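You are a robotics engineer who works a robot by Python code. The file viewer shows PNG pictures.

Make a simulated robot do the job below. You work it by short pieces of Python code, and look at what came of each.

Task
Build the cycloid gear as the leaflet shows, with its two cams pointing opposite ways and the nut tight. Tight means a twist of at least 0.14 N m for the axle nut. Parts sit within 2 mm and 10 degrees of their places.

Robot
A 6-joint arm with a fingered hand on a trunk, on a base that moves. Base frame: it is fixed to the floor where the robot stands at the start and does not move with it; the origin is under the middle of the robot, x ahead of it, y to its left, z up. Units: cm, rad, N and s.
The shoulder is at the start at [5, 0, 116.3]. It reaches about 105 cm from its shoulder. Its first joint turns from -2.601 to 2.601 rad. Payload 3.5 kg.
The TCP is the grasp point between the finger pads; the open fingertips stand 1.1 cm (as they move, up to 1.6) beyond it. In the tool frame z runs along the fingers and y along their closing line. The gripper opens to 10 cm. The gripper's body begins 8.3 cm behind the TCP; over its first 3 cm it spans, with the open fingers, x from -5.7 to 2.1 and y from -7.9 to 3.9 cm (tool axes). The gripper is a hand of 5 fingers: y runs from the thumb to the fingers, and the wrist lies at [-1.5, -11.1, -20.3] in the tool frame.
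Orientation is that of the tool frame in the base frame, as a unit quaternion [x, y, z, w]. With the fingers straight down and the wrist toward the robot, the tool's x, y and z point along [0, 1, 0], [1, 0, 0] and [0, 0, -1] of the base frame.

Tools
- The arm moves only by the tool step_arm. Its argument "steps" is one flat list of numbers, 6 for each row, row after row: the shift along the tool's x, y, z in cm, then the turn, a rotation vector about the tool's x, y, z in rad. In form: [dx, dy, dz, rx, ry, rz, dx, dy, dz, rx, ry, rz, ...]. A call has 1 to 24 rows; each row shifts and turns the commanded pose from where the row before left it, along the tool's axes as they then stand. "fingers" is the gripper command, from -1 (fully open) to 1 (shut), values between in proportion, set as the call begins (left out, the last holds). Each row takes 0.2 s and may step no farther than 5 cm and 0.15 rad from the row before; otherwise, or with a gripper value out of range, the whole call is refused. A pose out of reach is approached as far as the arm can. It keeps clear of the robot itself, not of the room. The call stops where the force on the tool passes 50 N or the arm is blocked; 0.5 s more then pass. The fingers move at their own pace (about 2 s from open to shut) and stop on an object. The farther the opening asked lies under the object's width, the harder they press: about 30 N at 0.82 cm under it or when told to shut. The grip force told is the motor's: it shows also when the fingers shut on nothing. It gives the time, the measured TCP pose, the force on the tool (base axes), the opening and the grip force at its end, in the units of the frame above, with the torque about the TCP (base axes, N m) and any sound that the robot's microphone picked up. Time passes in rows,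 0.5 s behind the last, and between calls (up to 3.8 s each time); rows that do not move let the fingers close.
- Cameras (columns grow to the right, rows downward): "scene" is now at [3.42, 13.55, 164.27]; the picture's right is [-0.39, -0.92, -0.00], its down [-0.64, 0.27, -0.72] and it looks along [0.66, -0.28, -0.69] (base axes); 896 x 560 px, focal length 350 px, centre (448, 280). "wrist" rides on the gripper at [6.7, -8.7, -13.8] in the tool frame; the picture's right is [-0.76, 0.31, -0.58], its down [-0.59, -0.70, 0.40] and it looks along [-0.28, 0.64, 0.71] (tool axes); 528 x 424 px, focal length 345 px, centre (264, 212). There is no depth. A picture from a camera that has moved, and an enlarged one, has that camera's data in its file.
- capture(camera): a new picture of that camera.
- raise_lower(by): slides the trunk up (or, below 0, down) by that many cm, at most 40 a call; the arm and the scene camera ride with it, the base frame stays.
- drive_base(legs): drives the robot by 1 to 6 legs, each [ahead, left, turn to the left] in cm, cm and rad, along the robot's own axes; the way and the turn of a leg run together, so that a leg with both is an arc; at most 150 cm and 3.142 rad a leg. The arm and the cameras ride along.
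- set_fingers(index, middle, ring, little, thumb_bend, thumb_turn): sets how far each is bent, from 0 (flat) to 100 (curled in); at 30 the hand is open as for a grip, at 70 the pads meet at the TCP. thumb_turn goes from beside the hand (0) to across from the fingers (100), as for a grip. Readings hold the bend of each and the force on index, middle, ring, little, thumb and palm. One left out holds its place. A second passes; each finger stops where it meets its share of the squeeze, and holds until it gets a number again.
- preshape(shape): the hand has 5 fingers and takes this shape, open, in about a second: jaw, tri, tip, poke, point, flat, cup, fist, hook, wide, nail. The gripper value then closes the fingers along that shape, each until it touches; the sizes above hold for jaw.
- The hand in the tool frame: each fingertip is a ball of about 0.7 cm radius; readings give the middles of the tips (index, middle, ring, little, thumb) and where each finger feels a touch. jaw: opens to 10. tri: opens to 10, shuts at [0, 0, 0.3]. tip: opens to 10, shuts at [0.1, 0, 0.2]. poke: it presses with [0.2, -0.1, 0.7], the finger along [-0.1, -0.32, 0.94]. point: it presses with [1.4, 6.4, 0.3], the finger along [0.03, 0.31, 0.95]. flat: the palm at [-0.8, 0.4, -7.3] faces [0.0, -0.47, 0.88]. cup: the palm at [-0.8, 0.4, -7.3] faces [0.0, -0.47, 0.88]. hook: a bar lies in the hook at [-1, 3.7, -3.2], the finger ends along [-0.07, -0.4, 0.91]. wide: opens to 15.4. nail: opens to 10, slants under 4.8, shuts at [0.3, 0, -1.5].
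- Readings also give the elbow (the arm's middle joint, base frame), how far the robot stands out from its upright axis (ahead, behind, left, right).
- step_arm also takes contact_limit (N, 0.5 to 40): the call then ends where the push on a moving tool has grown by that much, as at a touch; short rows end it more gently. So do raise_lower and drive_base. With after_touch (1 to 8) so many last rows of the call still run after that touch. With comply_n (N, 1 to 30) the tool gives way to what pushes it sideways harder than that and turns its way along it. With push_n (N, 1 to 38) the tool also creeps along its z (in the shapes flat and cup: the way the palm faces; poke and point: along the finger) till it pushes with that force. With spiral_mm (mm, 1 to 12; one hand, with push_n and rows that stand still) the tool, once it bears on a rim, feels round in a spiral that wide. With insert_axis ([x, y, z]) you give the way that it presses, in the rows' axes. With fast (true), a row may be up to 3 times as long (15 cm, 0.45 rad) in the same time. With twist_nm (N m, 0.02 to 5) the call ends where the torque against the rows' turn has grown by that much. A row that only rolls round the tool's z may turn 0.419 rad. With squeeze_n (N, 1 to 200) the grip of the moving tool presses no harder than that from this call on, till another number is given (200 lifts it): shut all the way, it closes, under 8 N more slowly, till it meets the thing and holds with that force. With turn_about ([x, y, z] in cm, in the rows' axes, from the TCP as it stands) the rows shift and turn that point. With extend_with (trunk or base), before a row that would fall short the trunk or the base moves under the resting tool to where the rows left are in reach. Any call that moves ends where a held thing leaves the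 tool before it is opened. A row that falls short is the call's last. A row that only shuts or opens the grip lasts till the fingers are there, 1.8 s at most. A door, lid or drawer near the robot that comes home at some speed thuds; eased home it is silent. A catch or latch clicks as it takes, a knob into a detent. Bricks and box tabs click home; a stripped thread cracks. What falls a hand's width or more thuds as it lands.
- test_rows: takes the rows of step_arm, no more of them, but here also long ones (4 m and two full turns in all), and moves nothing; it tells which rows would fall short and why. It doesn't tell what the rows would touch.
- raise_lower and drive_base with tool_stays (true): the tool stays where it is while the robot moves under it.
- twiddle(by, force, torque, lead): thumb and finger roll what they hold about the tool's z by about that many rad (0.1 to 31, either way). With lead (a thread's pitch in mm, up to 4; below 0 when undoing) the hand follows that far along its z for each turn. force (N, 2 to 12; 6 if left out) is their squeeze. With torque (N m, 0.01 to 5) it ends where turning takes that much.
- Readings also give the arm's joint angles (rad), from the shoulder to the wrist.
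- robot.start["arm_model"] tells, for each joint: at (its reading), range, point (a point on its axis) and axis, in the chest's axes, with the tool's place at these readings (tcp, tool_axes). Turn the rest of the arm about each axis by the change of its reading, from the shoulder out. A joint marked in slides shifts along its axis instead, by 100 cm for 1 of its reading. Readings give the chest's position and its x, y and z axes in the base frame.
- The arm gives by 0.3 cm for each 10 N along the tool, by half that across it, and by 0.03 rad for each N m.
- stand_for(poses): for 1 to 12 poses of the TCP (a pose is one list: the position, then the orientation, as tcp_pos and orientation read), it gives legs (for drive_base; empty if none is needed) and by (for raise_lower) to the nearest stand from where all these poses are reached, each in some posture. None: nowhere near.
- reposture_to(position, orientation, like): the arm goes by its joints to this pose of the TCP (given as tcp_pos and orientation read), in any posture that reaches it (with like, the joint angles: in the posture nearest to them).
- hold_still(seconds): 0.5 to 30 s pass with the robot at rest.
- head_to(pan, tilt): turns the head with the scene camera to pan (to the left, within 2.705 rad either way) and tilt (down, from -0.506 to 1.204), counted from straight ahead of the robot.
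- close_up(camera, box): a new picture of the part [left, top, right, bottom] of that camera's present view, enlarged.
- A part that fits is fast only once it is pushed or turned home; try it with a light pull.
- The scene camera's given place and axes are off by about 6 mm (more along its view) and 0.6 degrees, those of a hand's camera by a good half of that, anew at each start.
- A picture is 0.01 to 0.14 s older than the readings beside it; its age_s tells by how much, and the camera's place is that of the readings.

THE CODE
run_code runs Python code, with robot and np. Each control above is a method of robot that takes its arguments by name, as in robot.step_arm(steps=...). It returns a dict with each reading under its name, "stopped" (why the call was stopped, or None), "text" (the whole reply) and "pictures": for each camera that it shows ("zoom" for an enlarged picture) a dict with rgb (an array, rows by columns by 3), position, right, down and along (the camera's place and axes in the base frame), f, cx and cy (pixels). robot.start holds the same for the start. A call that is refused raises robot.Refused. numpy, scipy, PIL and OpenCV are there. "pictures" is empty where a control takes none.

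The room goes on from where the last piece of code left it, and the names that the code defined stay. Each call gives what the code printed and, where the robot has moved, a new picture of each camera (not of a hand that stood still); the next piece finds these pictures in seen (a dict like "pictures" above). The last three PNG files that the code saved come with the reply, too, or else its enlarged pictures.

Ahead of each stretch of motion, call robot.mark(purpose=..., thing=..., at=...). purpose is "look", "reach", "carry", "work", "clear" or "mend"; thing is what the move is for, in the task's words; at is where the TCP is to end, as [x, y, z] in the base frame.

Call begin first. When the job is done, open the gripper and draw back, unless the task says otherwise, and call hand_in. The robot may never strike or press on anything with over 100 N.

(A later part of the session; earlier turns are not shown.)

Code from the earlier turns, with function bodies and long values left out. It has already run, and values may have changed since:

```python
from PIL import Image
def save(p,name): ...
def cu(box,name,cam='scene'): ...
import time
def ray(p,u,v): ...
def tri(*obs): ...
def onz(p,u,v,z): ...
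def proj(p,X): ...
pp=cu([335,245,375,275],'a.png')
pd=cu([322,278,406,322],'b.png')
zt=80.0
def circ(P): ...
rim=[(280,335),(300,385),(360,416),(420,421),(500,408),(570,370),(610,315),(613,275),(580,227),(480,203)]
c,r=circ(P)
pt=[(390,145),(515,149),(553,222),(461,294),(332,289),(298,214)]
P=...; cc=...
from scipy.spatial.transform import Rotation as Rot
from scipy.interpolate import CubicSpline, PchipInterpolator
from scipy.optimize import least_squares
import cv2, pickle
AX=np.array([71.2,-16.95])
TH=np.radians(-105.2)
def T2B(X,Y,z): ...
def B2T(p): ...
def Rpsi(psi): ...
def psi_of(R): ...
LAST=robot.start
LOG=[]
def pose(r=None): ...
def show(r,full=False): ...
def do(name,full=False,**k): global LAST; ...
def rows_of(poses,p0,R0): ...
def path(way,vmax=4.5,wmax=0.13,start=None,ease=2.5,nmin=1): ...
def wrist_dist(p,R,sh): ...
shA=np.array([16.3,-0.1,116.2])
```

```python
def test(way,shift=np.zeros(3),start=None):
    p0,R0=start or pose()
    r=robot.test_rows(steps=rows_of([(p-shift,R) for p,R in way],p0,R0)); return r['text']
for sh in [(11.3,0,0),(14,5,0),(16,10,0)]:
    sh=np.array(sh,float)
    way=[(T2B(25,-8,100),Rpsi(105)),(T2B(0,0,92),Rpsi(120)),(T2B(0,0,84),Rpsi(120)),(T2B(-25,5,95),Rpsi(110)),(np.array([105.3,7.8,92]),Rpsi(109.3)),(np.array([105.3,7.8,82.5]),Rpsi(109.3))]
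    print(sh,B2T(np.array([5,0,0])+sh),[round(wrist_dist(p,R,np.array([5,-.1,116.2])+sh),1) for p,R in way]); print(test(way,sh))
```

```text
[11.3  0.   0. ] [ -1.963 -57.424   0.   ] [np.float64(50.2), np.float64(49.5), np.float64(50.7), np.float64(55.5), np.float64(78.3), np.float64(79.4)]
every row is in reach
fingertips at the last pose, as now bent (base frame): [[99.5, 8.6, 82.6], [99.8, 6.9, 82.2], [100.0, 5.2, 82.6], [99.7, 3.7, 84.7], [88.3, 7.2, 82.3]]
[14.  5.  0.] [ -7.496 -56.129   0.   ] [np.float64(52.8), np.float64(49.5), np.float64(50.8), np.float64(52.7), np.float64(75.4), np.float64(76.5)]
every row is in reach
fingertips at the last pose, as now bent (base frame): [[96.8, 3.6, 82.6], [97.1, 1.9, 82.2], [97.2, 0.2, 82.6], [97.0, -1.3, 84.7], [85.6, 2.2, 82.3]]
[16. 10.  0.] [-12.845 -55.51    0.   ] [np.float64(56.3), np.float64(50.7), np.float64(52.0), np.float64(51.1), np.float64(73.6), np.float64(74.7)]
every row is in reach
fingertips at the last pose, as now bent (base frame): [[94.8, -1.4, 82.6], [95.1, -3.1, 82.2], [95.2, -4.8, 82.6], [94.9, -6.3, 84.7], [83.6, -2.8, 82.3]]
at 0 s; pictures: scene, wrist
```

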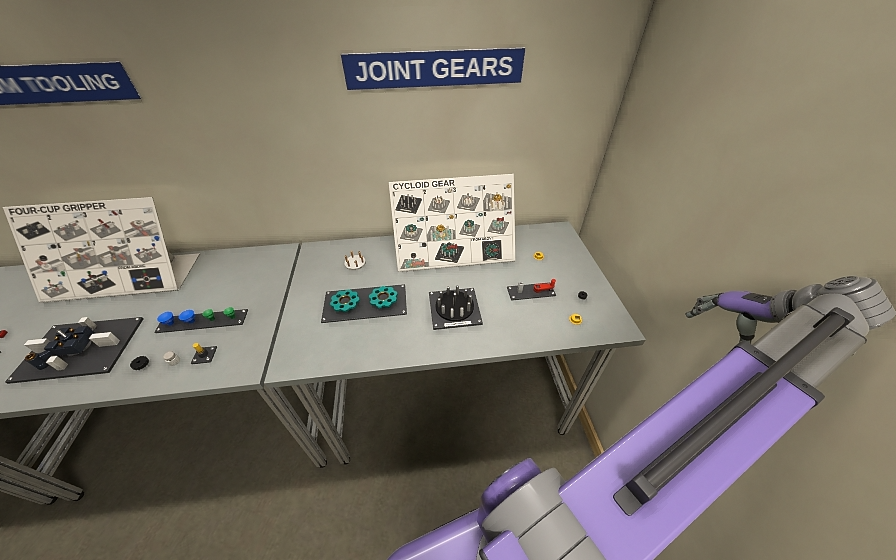

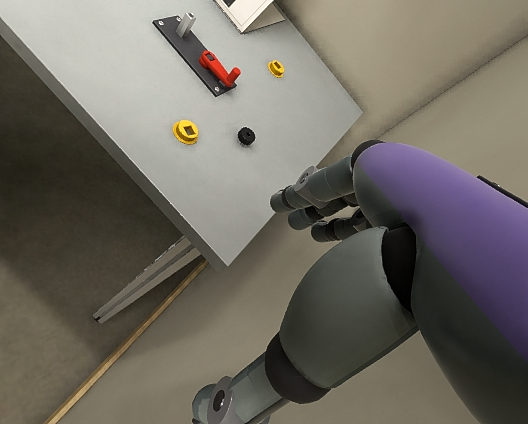

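```python
VIEWS={}
def mosaic(cam,box,k):
    W,H=(528,424) if cam=='wrist' else (896,560)
    tw,th=W/k,H/k
    x0,y0,x1,y1=box; nx=int(np.ceil((x1-x0)/tw-1e-6)); ny=int(np.ceil((y1-y0)/th-1e-6))
    x0=min(max(x0,0),W-nx*tw); y0=min(max(y0,0),H-ny*th)
    out=np.zeros((ny*H,nx*W,3),np.uint8); first=None; chk=0
    for j in range(ny):
        for i in range(nx):
            p=robot.close_up(camera=cam,box=[x0+i*tw,y0+j*th,x0+(i+1)*tw,y0+(j+1)*th])['pictures']['zoom']
            out[j*H:(j+1)*H,i*W:(i+1)*W]=p['rgb']
            if first is None: first=p
            chk=max(chk,abs(p['cx']+i*W-first['cx']),abs(p['cy']+j*H-first['cy']),abs(p['f']-first['f']))
    if chk>0.3: print('mosaic mismatch',chk)
    q=dict(first); q['rgb']=out; q['cam']=cam; q['read']={a:b for a,b in LAST.items() if a not in('pictures','arm_model')}; return q
t=time.time()
VIEWS['w0']=mosaic('wrist',[0,0,528,424],4); print(time.time()-t)
VIEWS['s0']=mosaic('scene',[300,215,620,345],4); print(time.time()-t)
print(VIEWS['w0']['f'],VIEWS['w0']['cx'],VIEWS['w0']['cy'],VIEWS['s0']['f'],VIEWS['s0']['cx'],VIEWS['s0']['cy'])
save(VIEWS['w0'],'a.png'); save(VIEWS['s0'],'b.png')
```

```text
6.994975328445435
8.708564043045044
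1380.0 1056.0 848.0 1399.3 592.0 260.0
at 0 s; pictures: b.png
```

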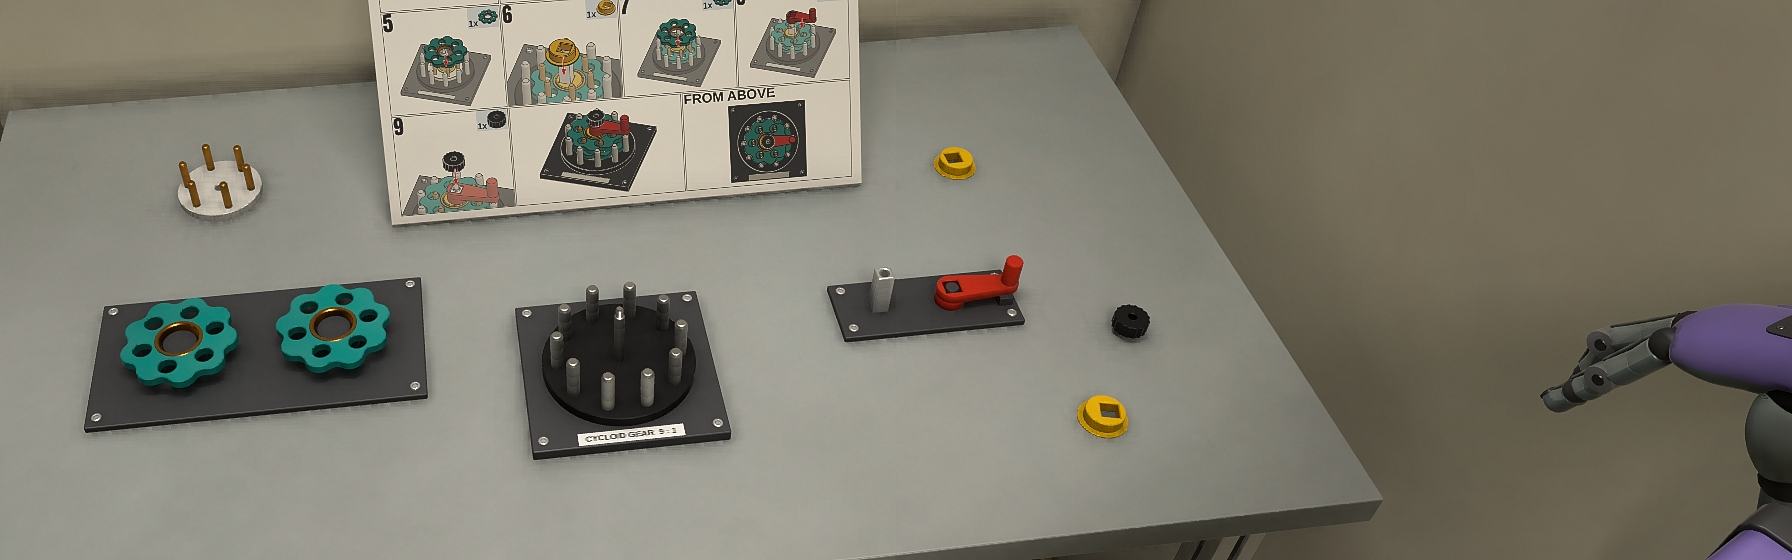

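```python
robot.mark(purpose='reach',thing='output plate with six pins',at=[105.3,7.8,83.0])
r=do('drive_base',full=True,legs=[[13,3,0]])
VIEWS['w1']=mosaic('wrist',[0,0,528,424],4)
VIEWS['s1']=mosaic('scene',[260,230,708,370],4)
save(VIEWS['s1'],'b.png')
```

```text
t 1.4 stop: None tcp [ 37.92 -53.66 102.91] T [ 44.151 -22.491 102.91 ] psi 105.36 z-axis [-0.     0.003 -1.   ] F [0.9, 0.1, -0.2] M [0.03, 0.01, 0.01] open 10.0 grip 0.0
time_s: 1.4
tcp_pos: [37.92, -53.66, 102.91]
orientation: [0.706, 0.708, 0.001, -0.001]
wrist_force: [0.9, 0.1, -0.2]
moment: [0.03, 0.01, 0.01]
opening: 10.0
finger_force: 0.0
shape: jaw
bend: [30.0, 30.0, 30.0, 30.0, 30.0, 98.0]
finger forces: [0.0, 0.1, 0.1, 0.0, 0.1, 0.0]
fingertips: [[0.67, 5.5, -0.05], [-1.13, 5.72, 0.4], [-2.84, 5.67, 0.0], [-4.33, 5.37, -2.1], [0.03, -5.81, 0.33]]
joint angles: [1.421, 1.691, 0.0, 0.112, 0.637, -1.578, -1.379]
elbow: [25.29, -45.41, 122.08]
trunk travel left (down, up): [-65.8, 5.2]
robot x, y, heading: [13.07, 3.01, 0.004]
stands out: [31.9, 34.4, 31.0, 63.0]
chest position: [12.98, 2.89, 116.21]
chest axes: [[1.0, 0.0, 0.001], [0.0, 1.0, 0.0008], [-0.001, -0.0008, 1.0]]
head pan, tilt: [-0.396, 0.766]
at 1 s; pictures: scene, wrist, b.png
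```

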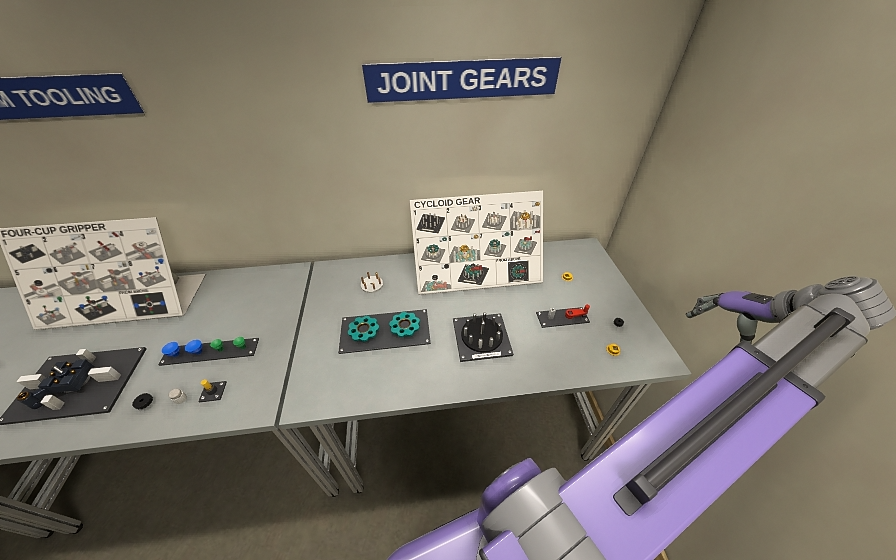

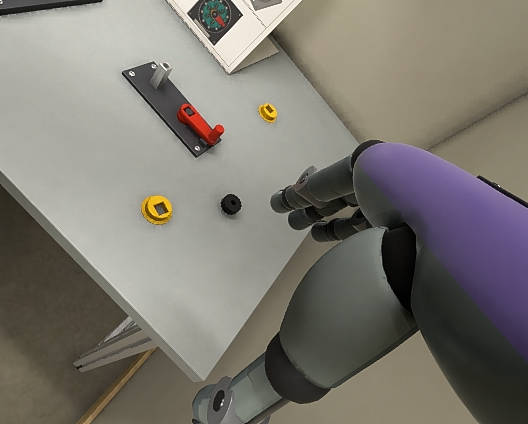

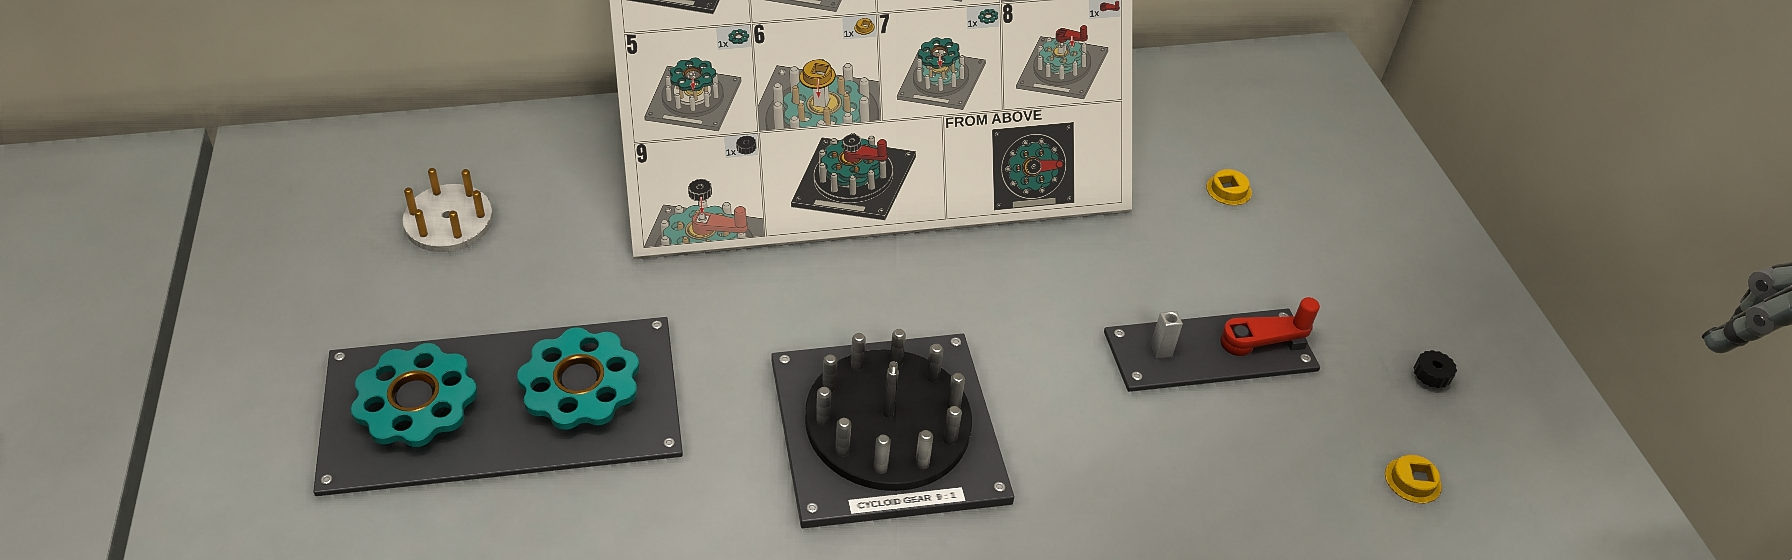

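```python
r=do('preshape',full=True,shape='tip')
rows,ps_=path([(T2B(27,-7,99),Rpsi(108)),(T2B(8,1,95),Rpsi(112))])
print(len(rows)//6, robot.test_rows(steps=rows)['text'])
r=do('step_arm',full=True,steps=rows,fingers=-0.65)
VIEWS['w2']=mosaic('wrist',[0,0,528,424],4)
VIEWS['s2']=mosaic('scene',[260,230,708,370],4)
def half(p,name,s=0.5): Image.fromarray(cv2.resize(p['rgb'],None,fx=s,fy=s,interpolation=cv2.INTER_AREA)).save(name)
half(VIEWS['w2'],'a.png'); save(VIEWS['s2'],'b.png')
```

```text
t 2.3 stop: None tcp [ 38.04 -53.63 102.95] T [ 44.091 -22.383 102.95 ] psi 105.36 z-axis [-0.     0.003 -1.   ] F [-0.1, -0.2, 1.0] M [-0.02, 0.02, 0.0] open 9.98 grip 0.1
time_s: 2.3
tcp_pos: [38.04, -53.63, 102.95]
orientation: [0.706, 0.708, 0.001, -0.001]
wrist_force: [-0.1, -0.2, 1.0]
moment: [-0.02, 0.02, 0.0]
opening: 9.98
finger_force: 0.1
shape: tip
bend: [30.0, 90.0, 90.0, 91.0, 29.0, 98.0]
finger forces: [0.0, 0.1, 0.0, 0.0, 0.0, 0.1]
fingertips: [[-0.02, 5.5, -0.07], [-0.92, -1.01, -3.04], [-2.33, -1.42, -3.43], [-3.56, -1.26, -4.12], [0.03, -5.81, 0.33]]
joint angles: [1.421, 1.689, 0.0, 0.112, 0.637, -1.578, -1.379]
elbow: [25.45, -45.52, 122.32]
trunk travel left (down, up): [-65.8, 5.2]
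robot x, y, heading: [13.06, 3.0, 0.004]
stands out: [31.3, 34.4, 31.0, 63.0]
chest position: [13.08, 3.01, 116.17]
chest axes: [[1.0, 0.0001, 0.0003], [-0.0001, 1.0, 0.0007], [-0.0003, -0.0007, 1.0]]
head pan, tilt: [-0.396, 0.766]
12 every row is in reach
fingertips at the last pose, as now bent (base frame): [[75.6, -24.3, 95.0], [69.3, -26.0, 98.0], [68.9, -27.6, 98.5], [69.3, -28.7, 99.2], [64.4, -25.7, 94.7]]
t 5.3 stop: None tcp [ 70.16 -25.13  94.91] T [ 8.167  1.141 94.91 ] psi 111.85 z-axis [ 0.001 -0.001 -1.   ] F [0.2, -0.4, 0.0] M [0.0, -0.01, 0.0] open 8.94 grip 0.0
time_s: 5.3
tcp_pos: [70.16, -25.13, 94.91]
orientation: [0.665, 0.747, 0.0, 0.001]
wrist_force: [0.2, -0.4, 0.0]
moment: [0.0, -0.01, 0.0]
opening: 8.94
finger_force: 0.0
shape: tip
bend: [38.0, 91.0, 94.0, 96.0, 37.0, 99.0]
finger forces: [0.0, 0.0, 0.1, 0.1, 0.0, 0.1]
fingertips: [[0.07, 4.78, 0.25], [-0.9, -1.21, -3.24], [-2.35, -1.57, -4.11], [-3.26, -1.61, -5.0], [-0.03, -4.98, 0.28]]
joint angles: [0.644, 1.552, 0.0, 0.033, 0.483, -1.1, -0.883]
elbow: [51.16, -21.86, 115.36]
joints allow a turn about the tool's z of: [0.524, -1.571]
trunk travel left (down, up): [-65.8, 5.2]
robot x, y, heading: [13.06, 3.0, 0.004]
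stands out: [62.6, 34.4, 31.0, 36.3]
chest position: [13.26, 2.96, 116.22]
chest axes: [[1.0, 0.0001, -0.0004], [-0.0001, 1.0, 0.0001], [0.0004, -0.0001, 1.0]]
head pan, tilt: [-0.396, 0.766]
at 6 s; pictures: scene, wrist, a.png, b.png
```

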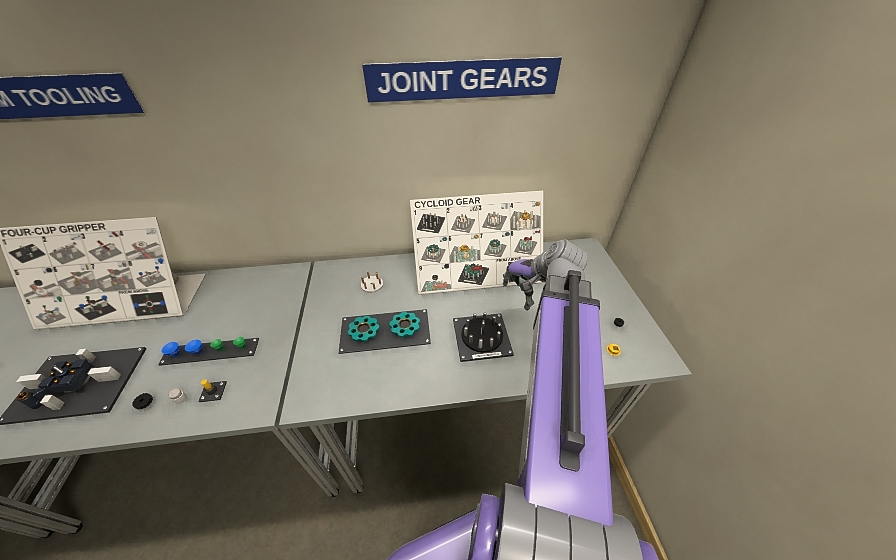

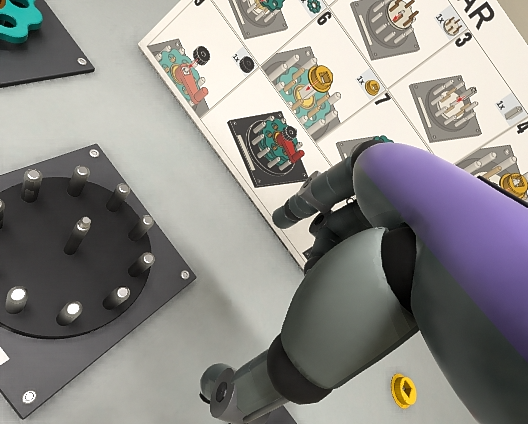

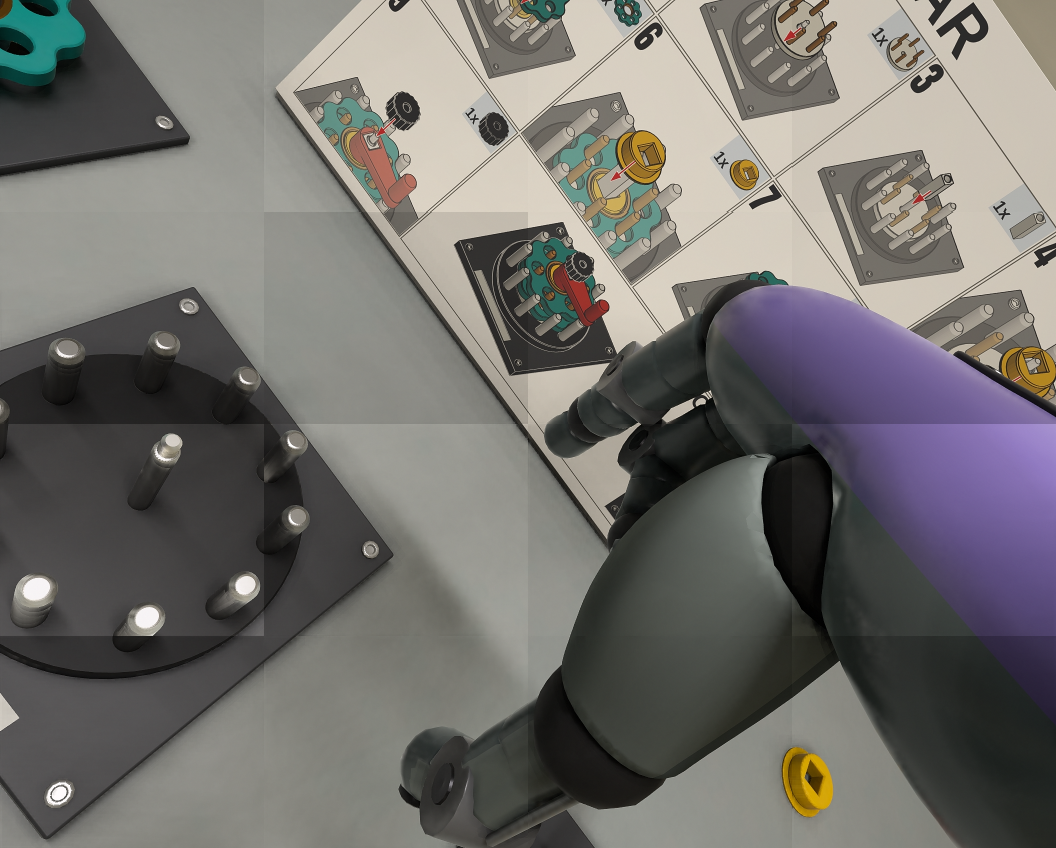

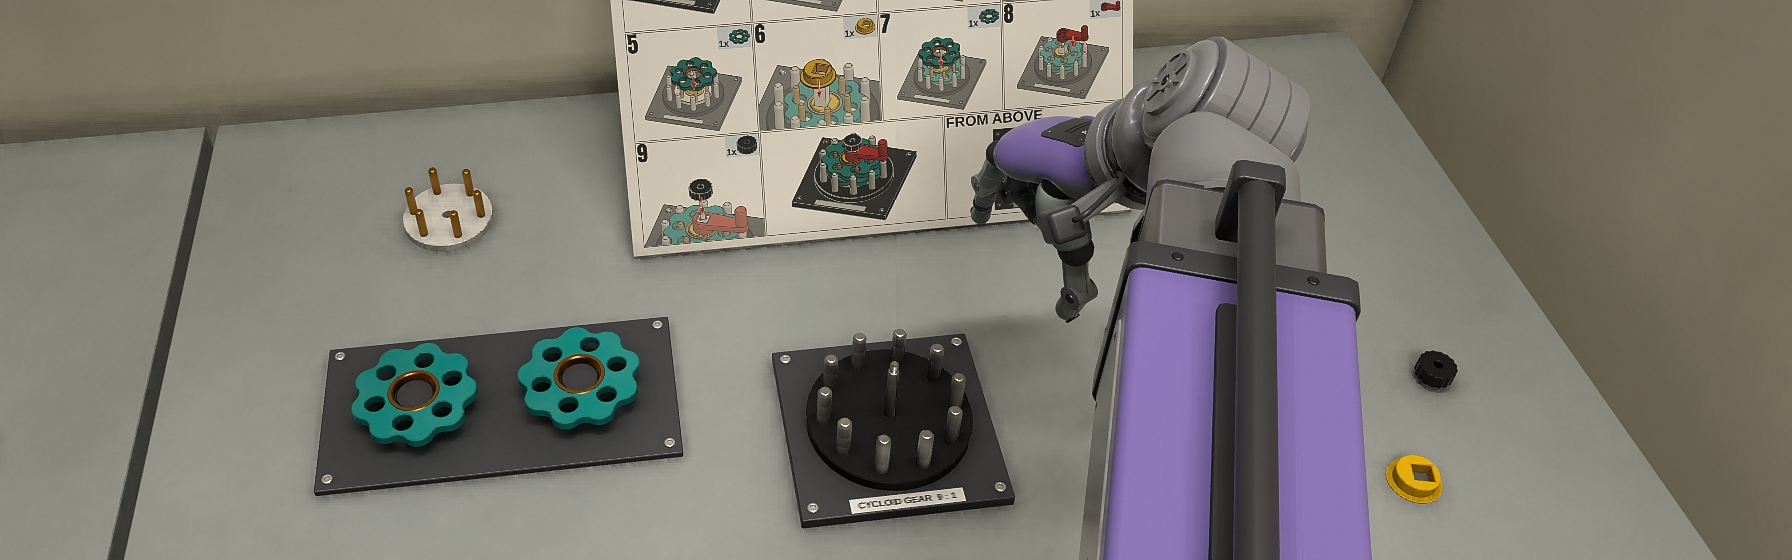

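```python
from scipy.ndimage import map_coordinates, gaussian_filter
# pixel convention: continuous coordinates, pixel i covers [i,i+1)
def sample(img,uv,order=1):
    return map_coordinates(img,[uv[...,1]-0.5,uv[...,0]-0.5],order=order,mode='nearest')
def rect(p,c,half_,res,ang=None):
    ang=TH if ang is None else ang
    g=np.arange(-half_,half_+res/2,res); X,Y=np.meshgrid(g,-g)
    P=np.stack([c[0]+X*np.cos(ang)-Y*np.sin(ang),c[1]+X*np.sin(ang)+Y*np.cos(ang),np.full_like(X,c[2])],-1)
    uv=proj(p,P).astype(np.float32)
    return cv2.remap(p['rgb'],uv[...,0]-0.5,uv[...,1]-0.5,cv2.INTER_CUBIC),P
s0=VIEWS['s0']
LM={}
for n,u,v,z in [('bBL',527,314,81),('bBR',687,298,81),('bFR',718,423,81),('bFL',543,441,81),('dBL',113,311,80.7),('dBR',410,284,80.7),('dFR',415,386,80.7),('dFL',96,417,80.7),('cBL',840,291,80.7),('cFL',853,328,80.7),('cFR',1012,313,80.7)]:
    LM[n]=onz(s0,u,v,z)
def find_screw(p,c,search=1.6,res=0.02):
    im,P=rect(p,c,search,res); g=im.astype(float).mean(2)
    r=np.hypot(*np.meshgrid(np.arange(-28,29),np.arange(-28,29)))*res
    T=((r<0.36)&(r>0.2))*1.+0.6*(r<=0.2)
    m=cv2.matchTemplate(g.astype(np.float32),T.astype(np.float32),cv2.TM_CCOEFF_NORMED); _,sc,_,loc=cv2.minMaxLoc(m)
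    c=P[loc[1]+28,loc[0]+28].copy(); G=p['rgb'].astype(np.float32).mean(2)
    a=np.linspace(0,2*np.pi,48,endpoint=False); rr=np.arange(0.25,0.55,0.004)
    for it in range(3):
        Q=c+np.stack([np.cos(a)[:,None]*rr,np.sin(a)[:,None]*rr,np.zeros((48,len(rr)))],-1)
        I=sample(G,proj(p,Q)); D=-np.gradient(gaussian_filter(np.log(I+25),(0,4)),axis=1); k=D.argmax(1); R_=rr[k]
        s=least_squares(lambda x:x[0]+x[1]*np.cos(a)+x[2]*np.sin(a)-R_,[.37,0,0],loss='soft_l1',f_scale=0.01); c[:2]+=s.x[1:]
    return proj(p,c),sc,s.x[0],np.median(abs(s.fun)),c
def inview(p,X,m=30):
    d=np.asarray(X)-p['position']
    if d@p['along']<=1: return False
    u,v=proj(p,X); h,w=p['rgb'].shape[:2]; return m<u<w-m and m<v<h-m
OBS={}; tiles=[]
for vn,p in VIEWS.items():
    for n,X in LM.items():
        if not inview(p,X,10): continue
        uv,sc,rad,res_,c=find_screw(p,X)
        ok=sc>0.72 and res_<0.02 and inview(p,c,15)
        print(vn,n,uv,'%.2f %.3f %.3f'%(sc,rad,res_),ok)
        if ok: OBS[(vn,n)]=uv; im,_=rect(p,c,0.6,0.012); cv2.circle(im,(50,50),int(rad/0.012),(255,0,0),1); cv2.putText(im,vn+n,(0,10),0,0.4,(0,255,0)); tiles.append(im)
def sheet(tiles,name,nc=10):
    while len(tiles)%nc: tiles=tiles+[np.zeros_like(tiles[0])]
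    Image.fromarray(np.vstack([np.hstack(tiles[i:i+nc]) for i in range(0,len(tiles),nc)])).save(name)
sheet(tiles,'a.png')
```

```text
w0 cBL [723.737  66.289] 0.35 0.384 0.032 False
w0 cFL [645.11   92.501] 0.43 0.403 0.010 False
w0 cFR [868.778 355.891] 0.81 0.392 0.010 True
s0 bBL [526.746 313.153] 0.82 0.410 0.012 True
s0 bBR [687.277 297.819] 0.85 0.416 0.014 True
s0 bFR [717.918 422.849] 0.83 0.410 0.010 True
s0 bFL [543.289 440.892] 0.85 0.406 0.012 True
s0 dBL [113.145 311.508] 0.80 0.424 0.015 True
s0 dBR [410.284 283.827] 0.81 0.414 0.014 True
s0 dFR [415.124 385.569] 0.80 0.407 0.010 True
s0 dFL [ 96.172 417.317] 0.84 0.403 0.010 True
s0 cBL [840.53  290.888] 0.85 0.410 0.009 True
s0 cFL [853.681 327.796] 0.85 0.408 0.010 True
s0 cFR [1011.893  312.318] 0.79 0.411 0.014 True
w1 bFR [20.477 11.848] 0.46 0.397 0.056 False
w1 cBL [658.574 275.665] 0.41 0.393 0.059 False
w1 cFL [528.377 294.865] 0.52 0.396 0.006 False
w1 cFR [790.361 593.178] 0.75 0.389 0.009 True
s1 bBL [784.835 359.09 ] 0.85 0.413 0.013 True
s1 bBR [956.004 341.678] 0.81 0.415 0.012 True
s1 bFR [999.594 486.686] 0.86 0.403 0.012 True
s1 bFL [812.245 507.741] 0.87 0.388 0.014 True
s1 dBL [339.595 356.278] 0.82 0.407 0.017 True
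s1 dBR [656.91 324.67] 0.83 0.410 0.008 True
s1 dFR [669.132 442.562] 0.85 0.400 0.014 True
s1 dFL [326.537 479.357] 0.84 0.398 0.008 True
s1 cBL [1119.463  333.178] 0.83 0.414 0.016 True
s1 cFL [1137.075  375.877] 0.84 0.405 0.012 True
s1 cFR [1305.746  358.007] 0.80 0.409 0.017 True
w2 bBL [378.121 612.548] 0.81 0.391 0.005 True
w2 bBR [ 741.498 1099.069] 0.82 0.391 0.004 True
w2 bFR [ 117.936 1587.219] 0.73 0.310 0.005 True
w2 dBR [380.694 219.715] 0.41 0.418 0.052 False
w2 cBL [1099.546 1576.318] 0.40 0.375 0.041 False
s2 bBL [785.252 359.062] 0.84 0.412 0.014 True
s2 bBR [956.582 341.528] 0.79 0.412 0.017 True
s2 bFR [1000.406  486.666] 0.83 0.403 0.011 True
s2 bFL [812.946 507.74 ] 0.85 0.390 0.016 True
s2 dBL [340.02  356.101] 0.82 0.407 0.013 True
s2 dBR [657.396 324.484] 0.85 0.406 0.012 True
s2 dFR [669.82  442.401] 0.85 0.396 0.012 True
s2 dFL [327.118 479.067] 0.84 0.388 0.012 True
s2 cBL [1119.923  323.408] 0.36 0.396 0.048 False
s2 cFL [1139.864  366.709] 0.29 0.436 0.032 False
s2 cFR [1305.801  348.063] 0.41 0.411 0.047 False
at 6 s; pictures: a.png
```

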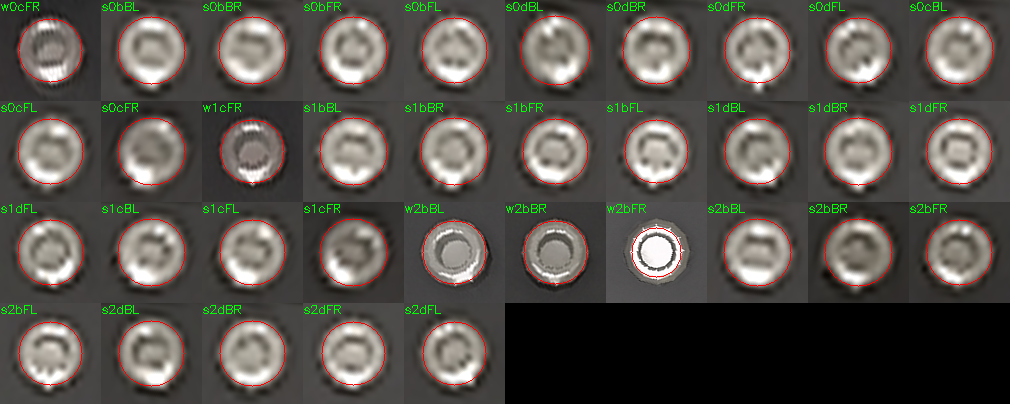

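```python
CAL={'wrist':np.zeros(6),'scene':np.zeros(6)}; VD={}
def corr(p,d=None,dv=None):
    d=CAL[p['cam']] if d is None else d
    if dv is not None: d=d+dv
    C=np.stack([p['right'],p['down'],p['along']],1); U,_,Vt=np.linalg.svd(C); C=U@Vt
    q=dict(p); q['position']=np.array(p['position'])+C@d[:3]; C=C@Rot.from_rotvec(d[3:]).as_matrix()
    q['right'],q['down'],q['along']=C.T; return q
def V(n): return corr(VIEWS[n],None,VD.get(n))
EXTRA=[]
def BA(verbose=True):
    names=[n for n in LM if any(k[1]==n for k in OBS)]; vs=sorted({k[0] for k in OBS})
    x0=np.r_[CAL['wrist'],CAL['scene'],np.concatenate([LM[n] for n in names]),np.zeros(6*len(vs))]
    def unpack(x):
        return {'wrist':x[:6],'scene':x[6:12]},{n:x[12+3*i:15+3*i] for i,n in enumerate(names)},{v:x[12+3*len(names)+6*i:][:6] for i,v in enumerate(vs)}
    def f(x,det=False):
        c,L,D=unpack(x); cams={v:corr(VIEWS[v],c[VIEWS[v]['cam']],D[v]) for v in vs}; r=[]
        for (v,n),uv in OBS.items():
            e=proj(cams[v],L[n])-uv; dist=np.linalg.norm(L[n]-cams[v]['position']); sig=np.hypot(0.25,0.015*cams[v]['f']/dist)
            if det and np.abs(e/sig).max()>2: print('  out',v,n,e,'mm',e*dist/cams[v]['f']*10)
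            r+=list(e/sig)
        r+=list(c['wrist']/np.r_[[.3]*3,[.005]*3])+list(c['scene']/np.r_[[.5,.5,.8],[.009]*3])
        for v in vs: r+=list(D[v]/np.r_[[.03]*3,[.0006]*3])
        for pre in 'bdc':
            zs=[L[n][2] for n in names if n[0]==pre and n[1] in 'BF']
            r+=list((np.array(zs)-np.mean(zs))/0.005)
        r.append((L['dBR'][2]-L['cFR'][2])/0.03)
        a,b,c_,d=[L[n][:2] for n in ('bFL','bFR','bBR','bBL')]; J=np.array([[0,-1],[1,0]])
        r+=list((J@(b-a)-(d-a))/0.005)+list((a+c_-b-d)/0.005)
        for g in EXTRA: r+=list(g(c,L,cams))
        return np.array(r)
    s=least_squares(f,x0,loss='soft_l1',f_scale=1.5,x_scale='jac'); c,L,D=unpack(s.x)
    CAL.update(c); LM.update(L); VD.update(D); sd=np.sqrt(np.diag(np.linalg.inv(s.jac.T@s.jac)))
    if verbose:
        f(s.x,True); print('cost',s.cost,len(s.fun)); print('wrist',c['wrist'][:3],np.degrees(c['wrist'][3:]),'+-',sd[:3],np.degrees(sd[3:6])); print('scene',c['scene'][:3],np.degrees(c['scene'][3:]),'+-',sd[6:9],np.degrees(sd[9:12]))
        ctr=np.mean([L[n] for n in ('bFL','bFR','bBR','bBL')],0); e=L['bFR']-L['bFL']; print('base ctr',ctr,'side',np.linalg.norm(e),'ang',np.degrees(np.arctan2(e[1],e[0])),'z d,c',L['dBR'][2],L['cFR'][2],'sd',sd[12:15])
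def detect(vns,search=0.9,thr=0.7,skip=()):
    tiles=[]
    for vn in vns:
        p=V(vn)
        for n,X in LM.items():
            if n[0] not in 'bdc' or n[1] not in 'BF' or (vn,n) in skip or not inview(p,X,10): continue
            uv,sc,rad,res_,c=find_screw(p,X,search)
            ok=sc>thr and res_<0.02 and inview(p,c,15)
            if ok:
                OBS[(vn,n)]=uv; im,_=rect(p,c,0.6,0.012); cv2.circle(im,(50,50),int(rad/0.012),(255,0,0),1); cv2.putText(im,vn+n,(0,10),0,0.4,(0,255,0)); tiles.append(im)
    return tiles
BA(); tl=detect(['w0','w1','w2'],1.6); BA(); sheet(tl,'a.png')
for v in VD: print(v,VD[v][:3],np.degrees(VD[v][3:]))
```

```text
cost 11.896706310668504 134
wrist [-0.077 -0.2   -0.091] [0.241 0.09  0.047] +- [0.271 0.304 0.302] [0.213 0.167 0.139]
scene [ 0.439 -0.028  1.226] [-0.4   -0.547 -0.247] +- [0.336 0.313 0.383] [0.113 0.138 0.108]
base ctr [ 70.538 -16.049  81.091] side 13.198473118413736 ang -104.7950442305105 z d,c 80.7443679153464 80.74643110426281 sd [0.31  0.309 0.318]
cost 13.752618773870198 142
wrist [-0.067 -0.221 -0.081] [0.123 0.042 0.079] +- [0.268 0.305 0.299] [0.14  0.152 0.105]
scene [0.354 0.005 1.104] [-0.394 -0.496 -0.195] +- [0.31  0.31  0.314] [0.111 0.116 0.088]
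base ctr [ 70.524 -16.049  81.036] side 13.217050701558204 ang -104.86326482345282 z d,c 80.69180276794918 80.69932339253648 sd [0.309 0.304 0.303]
s0 [ 0.004  0.003 -0.008] [-0.006  0.004  0.004]
s1 [-0.008 -0.002  0.026] [ 0.006 -0.014 -0.012]
s2 [ 0.005 -0.    -0.014] [-0.002  0.008  0.007]
w0 [-0.032 -0.022 -0.019] [ 0.051 -0.062 -0.002]
w1 [0.047 0.024 0.027] [-0.045  0.087 -0.004]
w2 [-0.007 -0.003 -0.007] [-0.001 -0.004  0.007]
at 6 s; pictures: a.png
```

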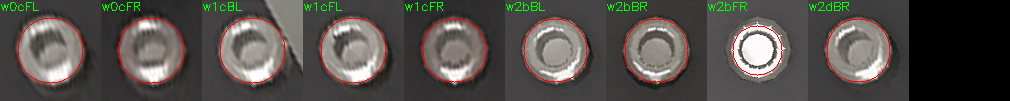

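```python
def crop(p,c,hw,scale=1.0,hh=None):
    hh=hh or hw
    M=np.array([[scale,0,-(c[0]-hw-0.5)*scale-0.5],[0,scale,-(c[1]-hh-0.5)*scale-0.5]])
    im=cv2.warpAffine(p['rgb'],M,(int(2*hw*scale),int(2*hh*scale)),flags=cv2.INTER_CUBIC)
    q=dict(p); q['rgb']=im; q['f']=p['f']*scale; q['cx']=(p['cx']-(c[0]-hw))*scale; q['cy']=(p['cy']-(c[1]-hh))*scale; return q
def gam(im,g=0.6): return (255*(im/255.)**g).astype(np.uint8)
def dots(q,P,col=(255,0,0),r=1,im=None):
    im=q['rgb'] if im is None else im
    for u,v in np.atleast_2d(proj(q,P)):
        if abs(u)<1e4 and abs(v)<1e4: cv2.circle(im,(int(round((u-.5)*16)),int(round((v-.5)*16))),int(r*16),col,-1,cv2.LINE_AA,4)
def sph_outline(p,c,r,n=60):
    d=c-p['position']; D=np.linalg.norm(d); d=d/D; a=np.cross(p['down'],d); a/=np.linalg.norm(a); b=np.cross(d,a); t=np.linspace(0,2*np.pi,n,endpoint=False)
    return c-d*r*r/D+r*np.sqrt(1-r*r/D/D)*(np.cos(t)[:,None]*a+np.sin(t)[:,None]*b)
for vn in ['w0','w1','w2']:
    p=VIEWS[vn]; tp,R=pose(p['read']); print(vn,R.T@(p['position']-tp),R.T@p['right'],R.T@p['down'],R.T@p['along'])
tl=[]
for vn,idx in [('w1',[0,1,2,4]),('w2',[0,4])]:
    p=V(vn); tp,R=pose(p['read'])
    for i in idx:
        c=tp+R@np.array(p['read']['fingertips'][i]); q=crop(p,proj(p,c),110,1.6); q['rgb']=gam(q['rgb']); dots(q,sph_outline(p,c,0.68)); dots(q,c); tl.append(q['rgb'])
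sheet(tl,'a.png',3)
```

```text
w0 [  6.685  -8.701 -13.87 ] [-0.757  0.305 -0.578] [-0.587 -0.705  0.397] [-0.287  0.64   0.713]
w1 [  6.904  -8.661 -13.851] [-0.758  0.304 -0.577] [-0.587 -0.704  0.399] [-0.285  0.641  0.712]
w2 [  6.857  -8.543 -13.822] [-0.756  0.307 -0.579] [-0.59  -0.702  0.398] [-0.284  0.643  0.712]
at 6 s; pictures: a.png
```

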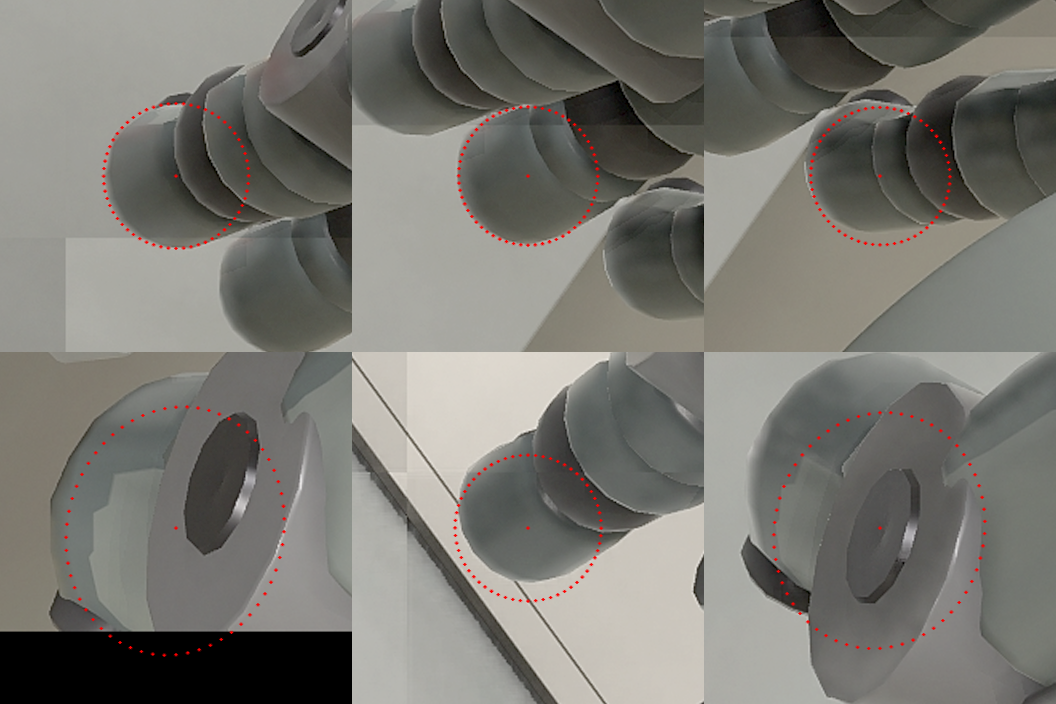

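```python
r=robot.capture(camera='wrist'); print(r.keys()); print(r['text']); print({k:v for k,v in r['pictures']['wrist'].items() if k!='rgb'})
print({k:v for k,v in LAST['pictures']['wrist'].items() if k!='rgb'})
print({k:v for k,v in VIEWS['w2'].items() if k not in('rgb','read')})
print({k:v for k,v in seen['wrist'].items() if k!='rgb'})
print(robot.test_rows(steps=[0]*6)['text'])
```

```text
dict_keys(['stopped', 'text', 'taken', 'pictures'])
taken
{'position': array([ 60.87, -19.29, 108.73]), 'right': array([ 0.391, -0.714,  0.58 ]), 'down': array([-0.629, -0.668, -0.398]), 'along': array([ 0.672, -0.209, -0.711]), 'f': 345.0, 'cx': 264.0, 'cy': 212.0, 'age_s': 0.069}
Traceback (most recent call last):
  File "code18", line 2, in <module>
    print({k:v for k,v in LAST['pictures']['wrist'].items() if k!='rgb'})
                          ~~~~~~~~~~~~~~~~^^^^^^^^^
KeyError: 'wrist'
at 8 s; pictures: none, as the robot has not moved
```

```python
np.set_printoptions(precision=4)
print({k:v for k,v in VIEWS['w2'].items() if k not in('rgb','read')})
print({k:v for k,v in seen['wrist'].items() if k!='rgb'})
r=robot.capture(camera='wrist'); print({k:v for k,v in r['pictures']['wrist'].items() if k!='rgb'})
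print(robot.test_rows(steps=[0]*6)['text'])
r=do('hold_still',full=True,seconds=0.5)
p=robot.capture(camera='wrist')['pictures']['wrist']; print({k:v for k,v in p.items() if k!='rgb'})
tp,R=pose(); print(R.T@(p['position']-tp),R.T@p['right'],R.T@p['down'],R.T@p['along'])
np.set_printoptions(precision=3)
```

```text
{'position': array([ 60.86, -19.29, 108.71]), 'right': array([ 0.3911, -0.7142,  0.5804]), 'down': array([-0.6287, -0.6679, -0.3983]), 'along': array([ 0.6722, -0.209 , -0.7103]), 'f': 1380.0, 'cx': 1056.0, 'cy': 848.0, 'age_s': 0.085, 'cam': 'wrist'}
{'position': array([ 60.88, -19.28, 108.73]), 'right': array([ 0.3913, -0.7141,  0.5804]), 'down': array([-0.6288, -0.668 , -0.398 ]), 'along': array([ 0.672 , -0.2092, -0.7105]), 'f': 345.0, 'cx': 264.0, 'cy': 212.0, 'age_s': 0.074}
{'position': array([ 60.87, -19.29, 108.73]), 'right': array([ 0.3913, -0.7141,  0.5804]), 'down': array([-0.6288, -0.668 , -0.398 ]), 'along': array([ 0.672 , -0.2092, -0.7105]), 'f': 345.0, 'cx': 264.0, 'cy': 212.0, 'age_s': 0.098}
every row is in reach
fingertips at the last pose, as now bent (base frame): [[74.9, -24.4, 94.8], [69.1, -26.1, 98.2], [68.8, -27.6, 99.1], [68.9, -28.5, 99.9], [65.3, -25.6, 94.7]]
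t 10.4 stop: None tcp [ 70.2  -25.11  94.94] T [ 8.1367  1.1744 94.94  ] psi 111.85 z-axis [-0.0013 -0.0015 -1.    ] F [0.9, 0.4, 0.0] M [0.0, -0.01, 0.02] open 8.94 grip 0.1
time_s: 10.4
tcp_pos: [70.2, -25.11, 94.94]
orientation: [0.665, 0.747, -0.001, 0.0]
wrist_force: [0.9, 0.4, 0.0]
mean force: [-0.29, 0.26, -0.5]
moment: [0.0, -0.01, 0.02]
opening: 8.94
finger_force: 0.1
shape: tip
bend: [38.0, 91.0, 94.0, 96.0, 37.0, 99.0]
finger forces: [0.0, 0.0, 0.0, 0.0, 0.0, 0.0]
fingertips: [[0.07, 4.78, 0.25], [-0.9, -1.21, -3.24], [-2.35, -1.57, -4.11], [-3.26, -1.61, -5.0], [-0.03, -4.98, 0.28]]
joint angles: [0.642, 1.552, 0.0, 0.033, 0.482, -1.1, -0.881]
elbow: [51.32, -22.04, 115.81]
trunk travel left (down, up): [-65.8, 5.2]
robot x, y, heading: [13.06, 3.0, 0.004]
stands out: [62.7, 34.4, 31.0, 36.3]
chest position: [13.26, 2.96, 116.22]
chest axes: [[1.0, 0.0001, -0.0004], [-0.0001, 1.0, 0.0001], [0.0004, -0.0001, 1.0]]
head pan, tilt: [-0.396, 0.766]
{'position': array([ 60.87, -19.29, 108.73]), 'right': array([ 0.3913, -0.7141,  0.5804]), 'down': array([-0.6288, -0.668 , -0.398 ]), 'along': array([ 0.6719, -0.2092, -0.7105]), 'f': 345.0, 'cx': 264.0, 'cy': 212.0, 'age_s': 0.09}
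[  6.8426  -8.6142 -13.7863] [-0.7554  0.3051 -0.5799] [-0.5902 -0.7013  0.3998] [-0.2846  0.6442  0.7099]
at 10 s; pictures: scene, wrist
```

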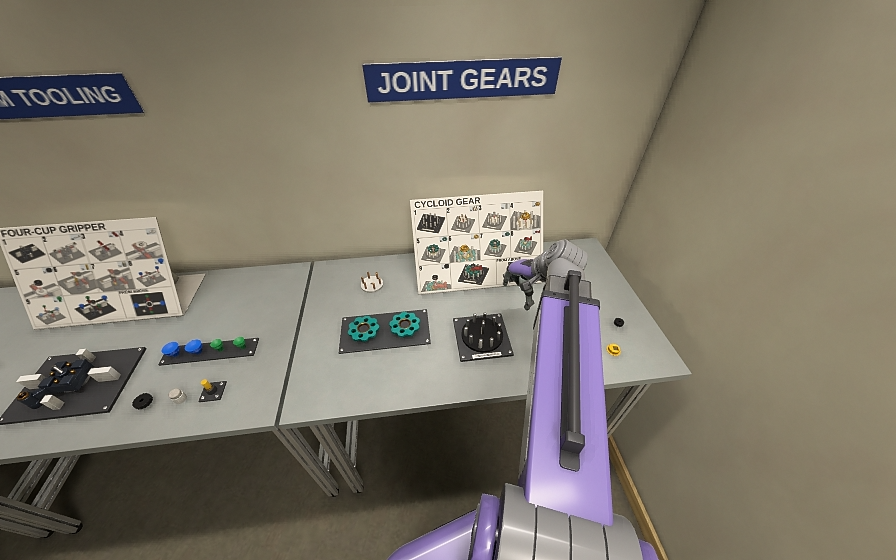

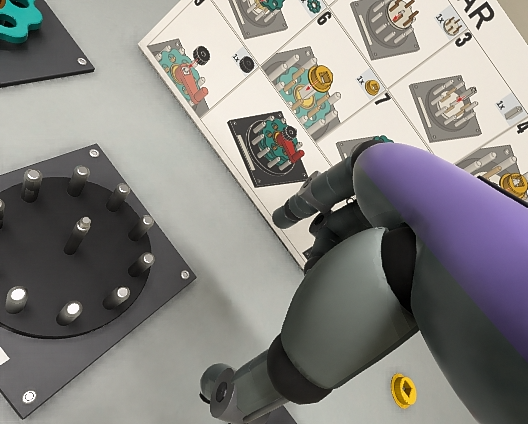

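```python
PAIRS=[]
def camC(p):
    C=np.stack([p['right'],p['down'],p['along']],1); U,_,Vt=np.linalg.svd(C); return U@Vt
def addpair(p,rd):
    tp,R=pose(rd); PAIRS.append((R.T@(p['position']-tp),R.T@camC(p)))
for vn in ['w0','w1','w2']: addpair(VIEWS[vn],VIEWS[vn]['read'])
addpair(p,LAST)
def mount_est():
    return np.mean([a for a,b in PAIRS],0),Rot.from_matrix(np.array([b for a,b in PAIRS])).mean().as_matrix()
Mm,MC=mount_est(); Mm=(Mm*4+np.array([6.7,-8.7,-13.8])*2)/6; print(Mm,MC.T)
def tool_of(p):
    R=camC(p)@MC.T; return np.array(p['position'])-R@Mm,R
def tipsheet(items,name='a.png',nc=3):
    tl=[]
    for vn,idx in items:
        p=V(vn); tp,R=tool_of(corr(VIEWS[vn],np.zeros(6),VD.get(vn)))
        for i in idx:
            c=tp+R@np.array(p['read']['fingertips'][i]); q=crop(p,proj(p,c),110,1.6); q['rgb']=gam(q['rgb']); dots(q,sph_outline(p,c,0.68)); dots(q,c); tl.append(q['rgb'])
    sheet(tl,name,nc)
tipsheet([('w1',[0,1,2,4]),('w2',[0,4])])
q=crop(VIEWS['s2'],(1050,220),130,4); Image.fromarray(gam(q['rgb'])).save('b.png')
```

```text
[  6.781  -8.653 -13.821] [[-0.756  0.305 -0.579]
 [-0.589 -0.703  0.399]
 [-0.285  0.642  0.712]]
at 10 s; pictures: a.png, b.png
```

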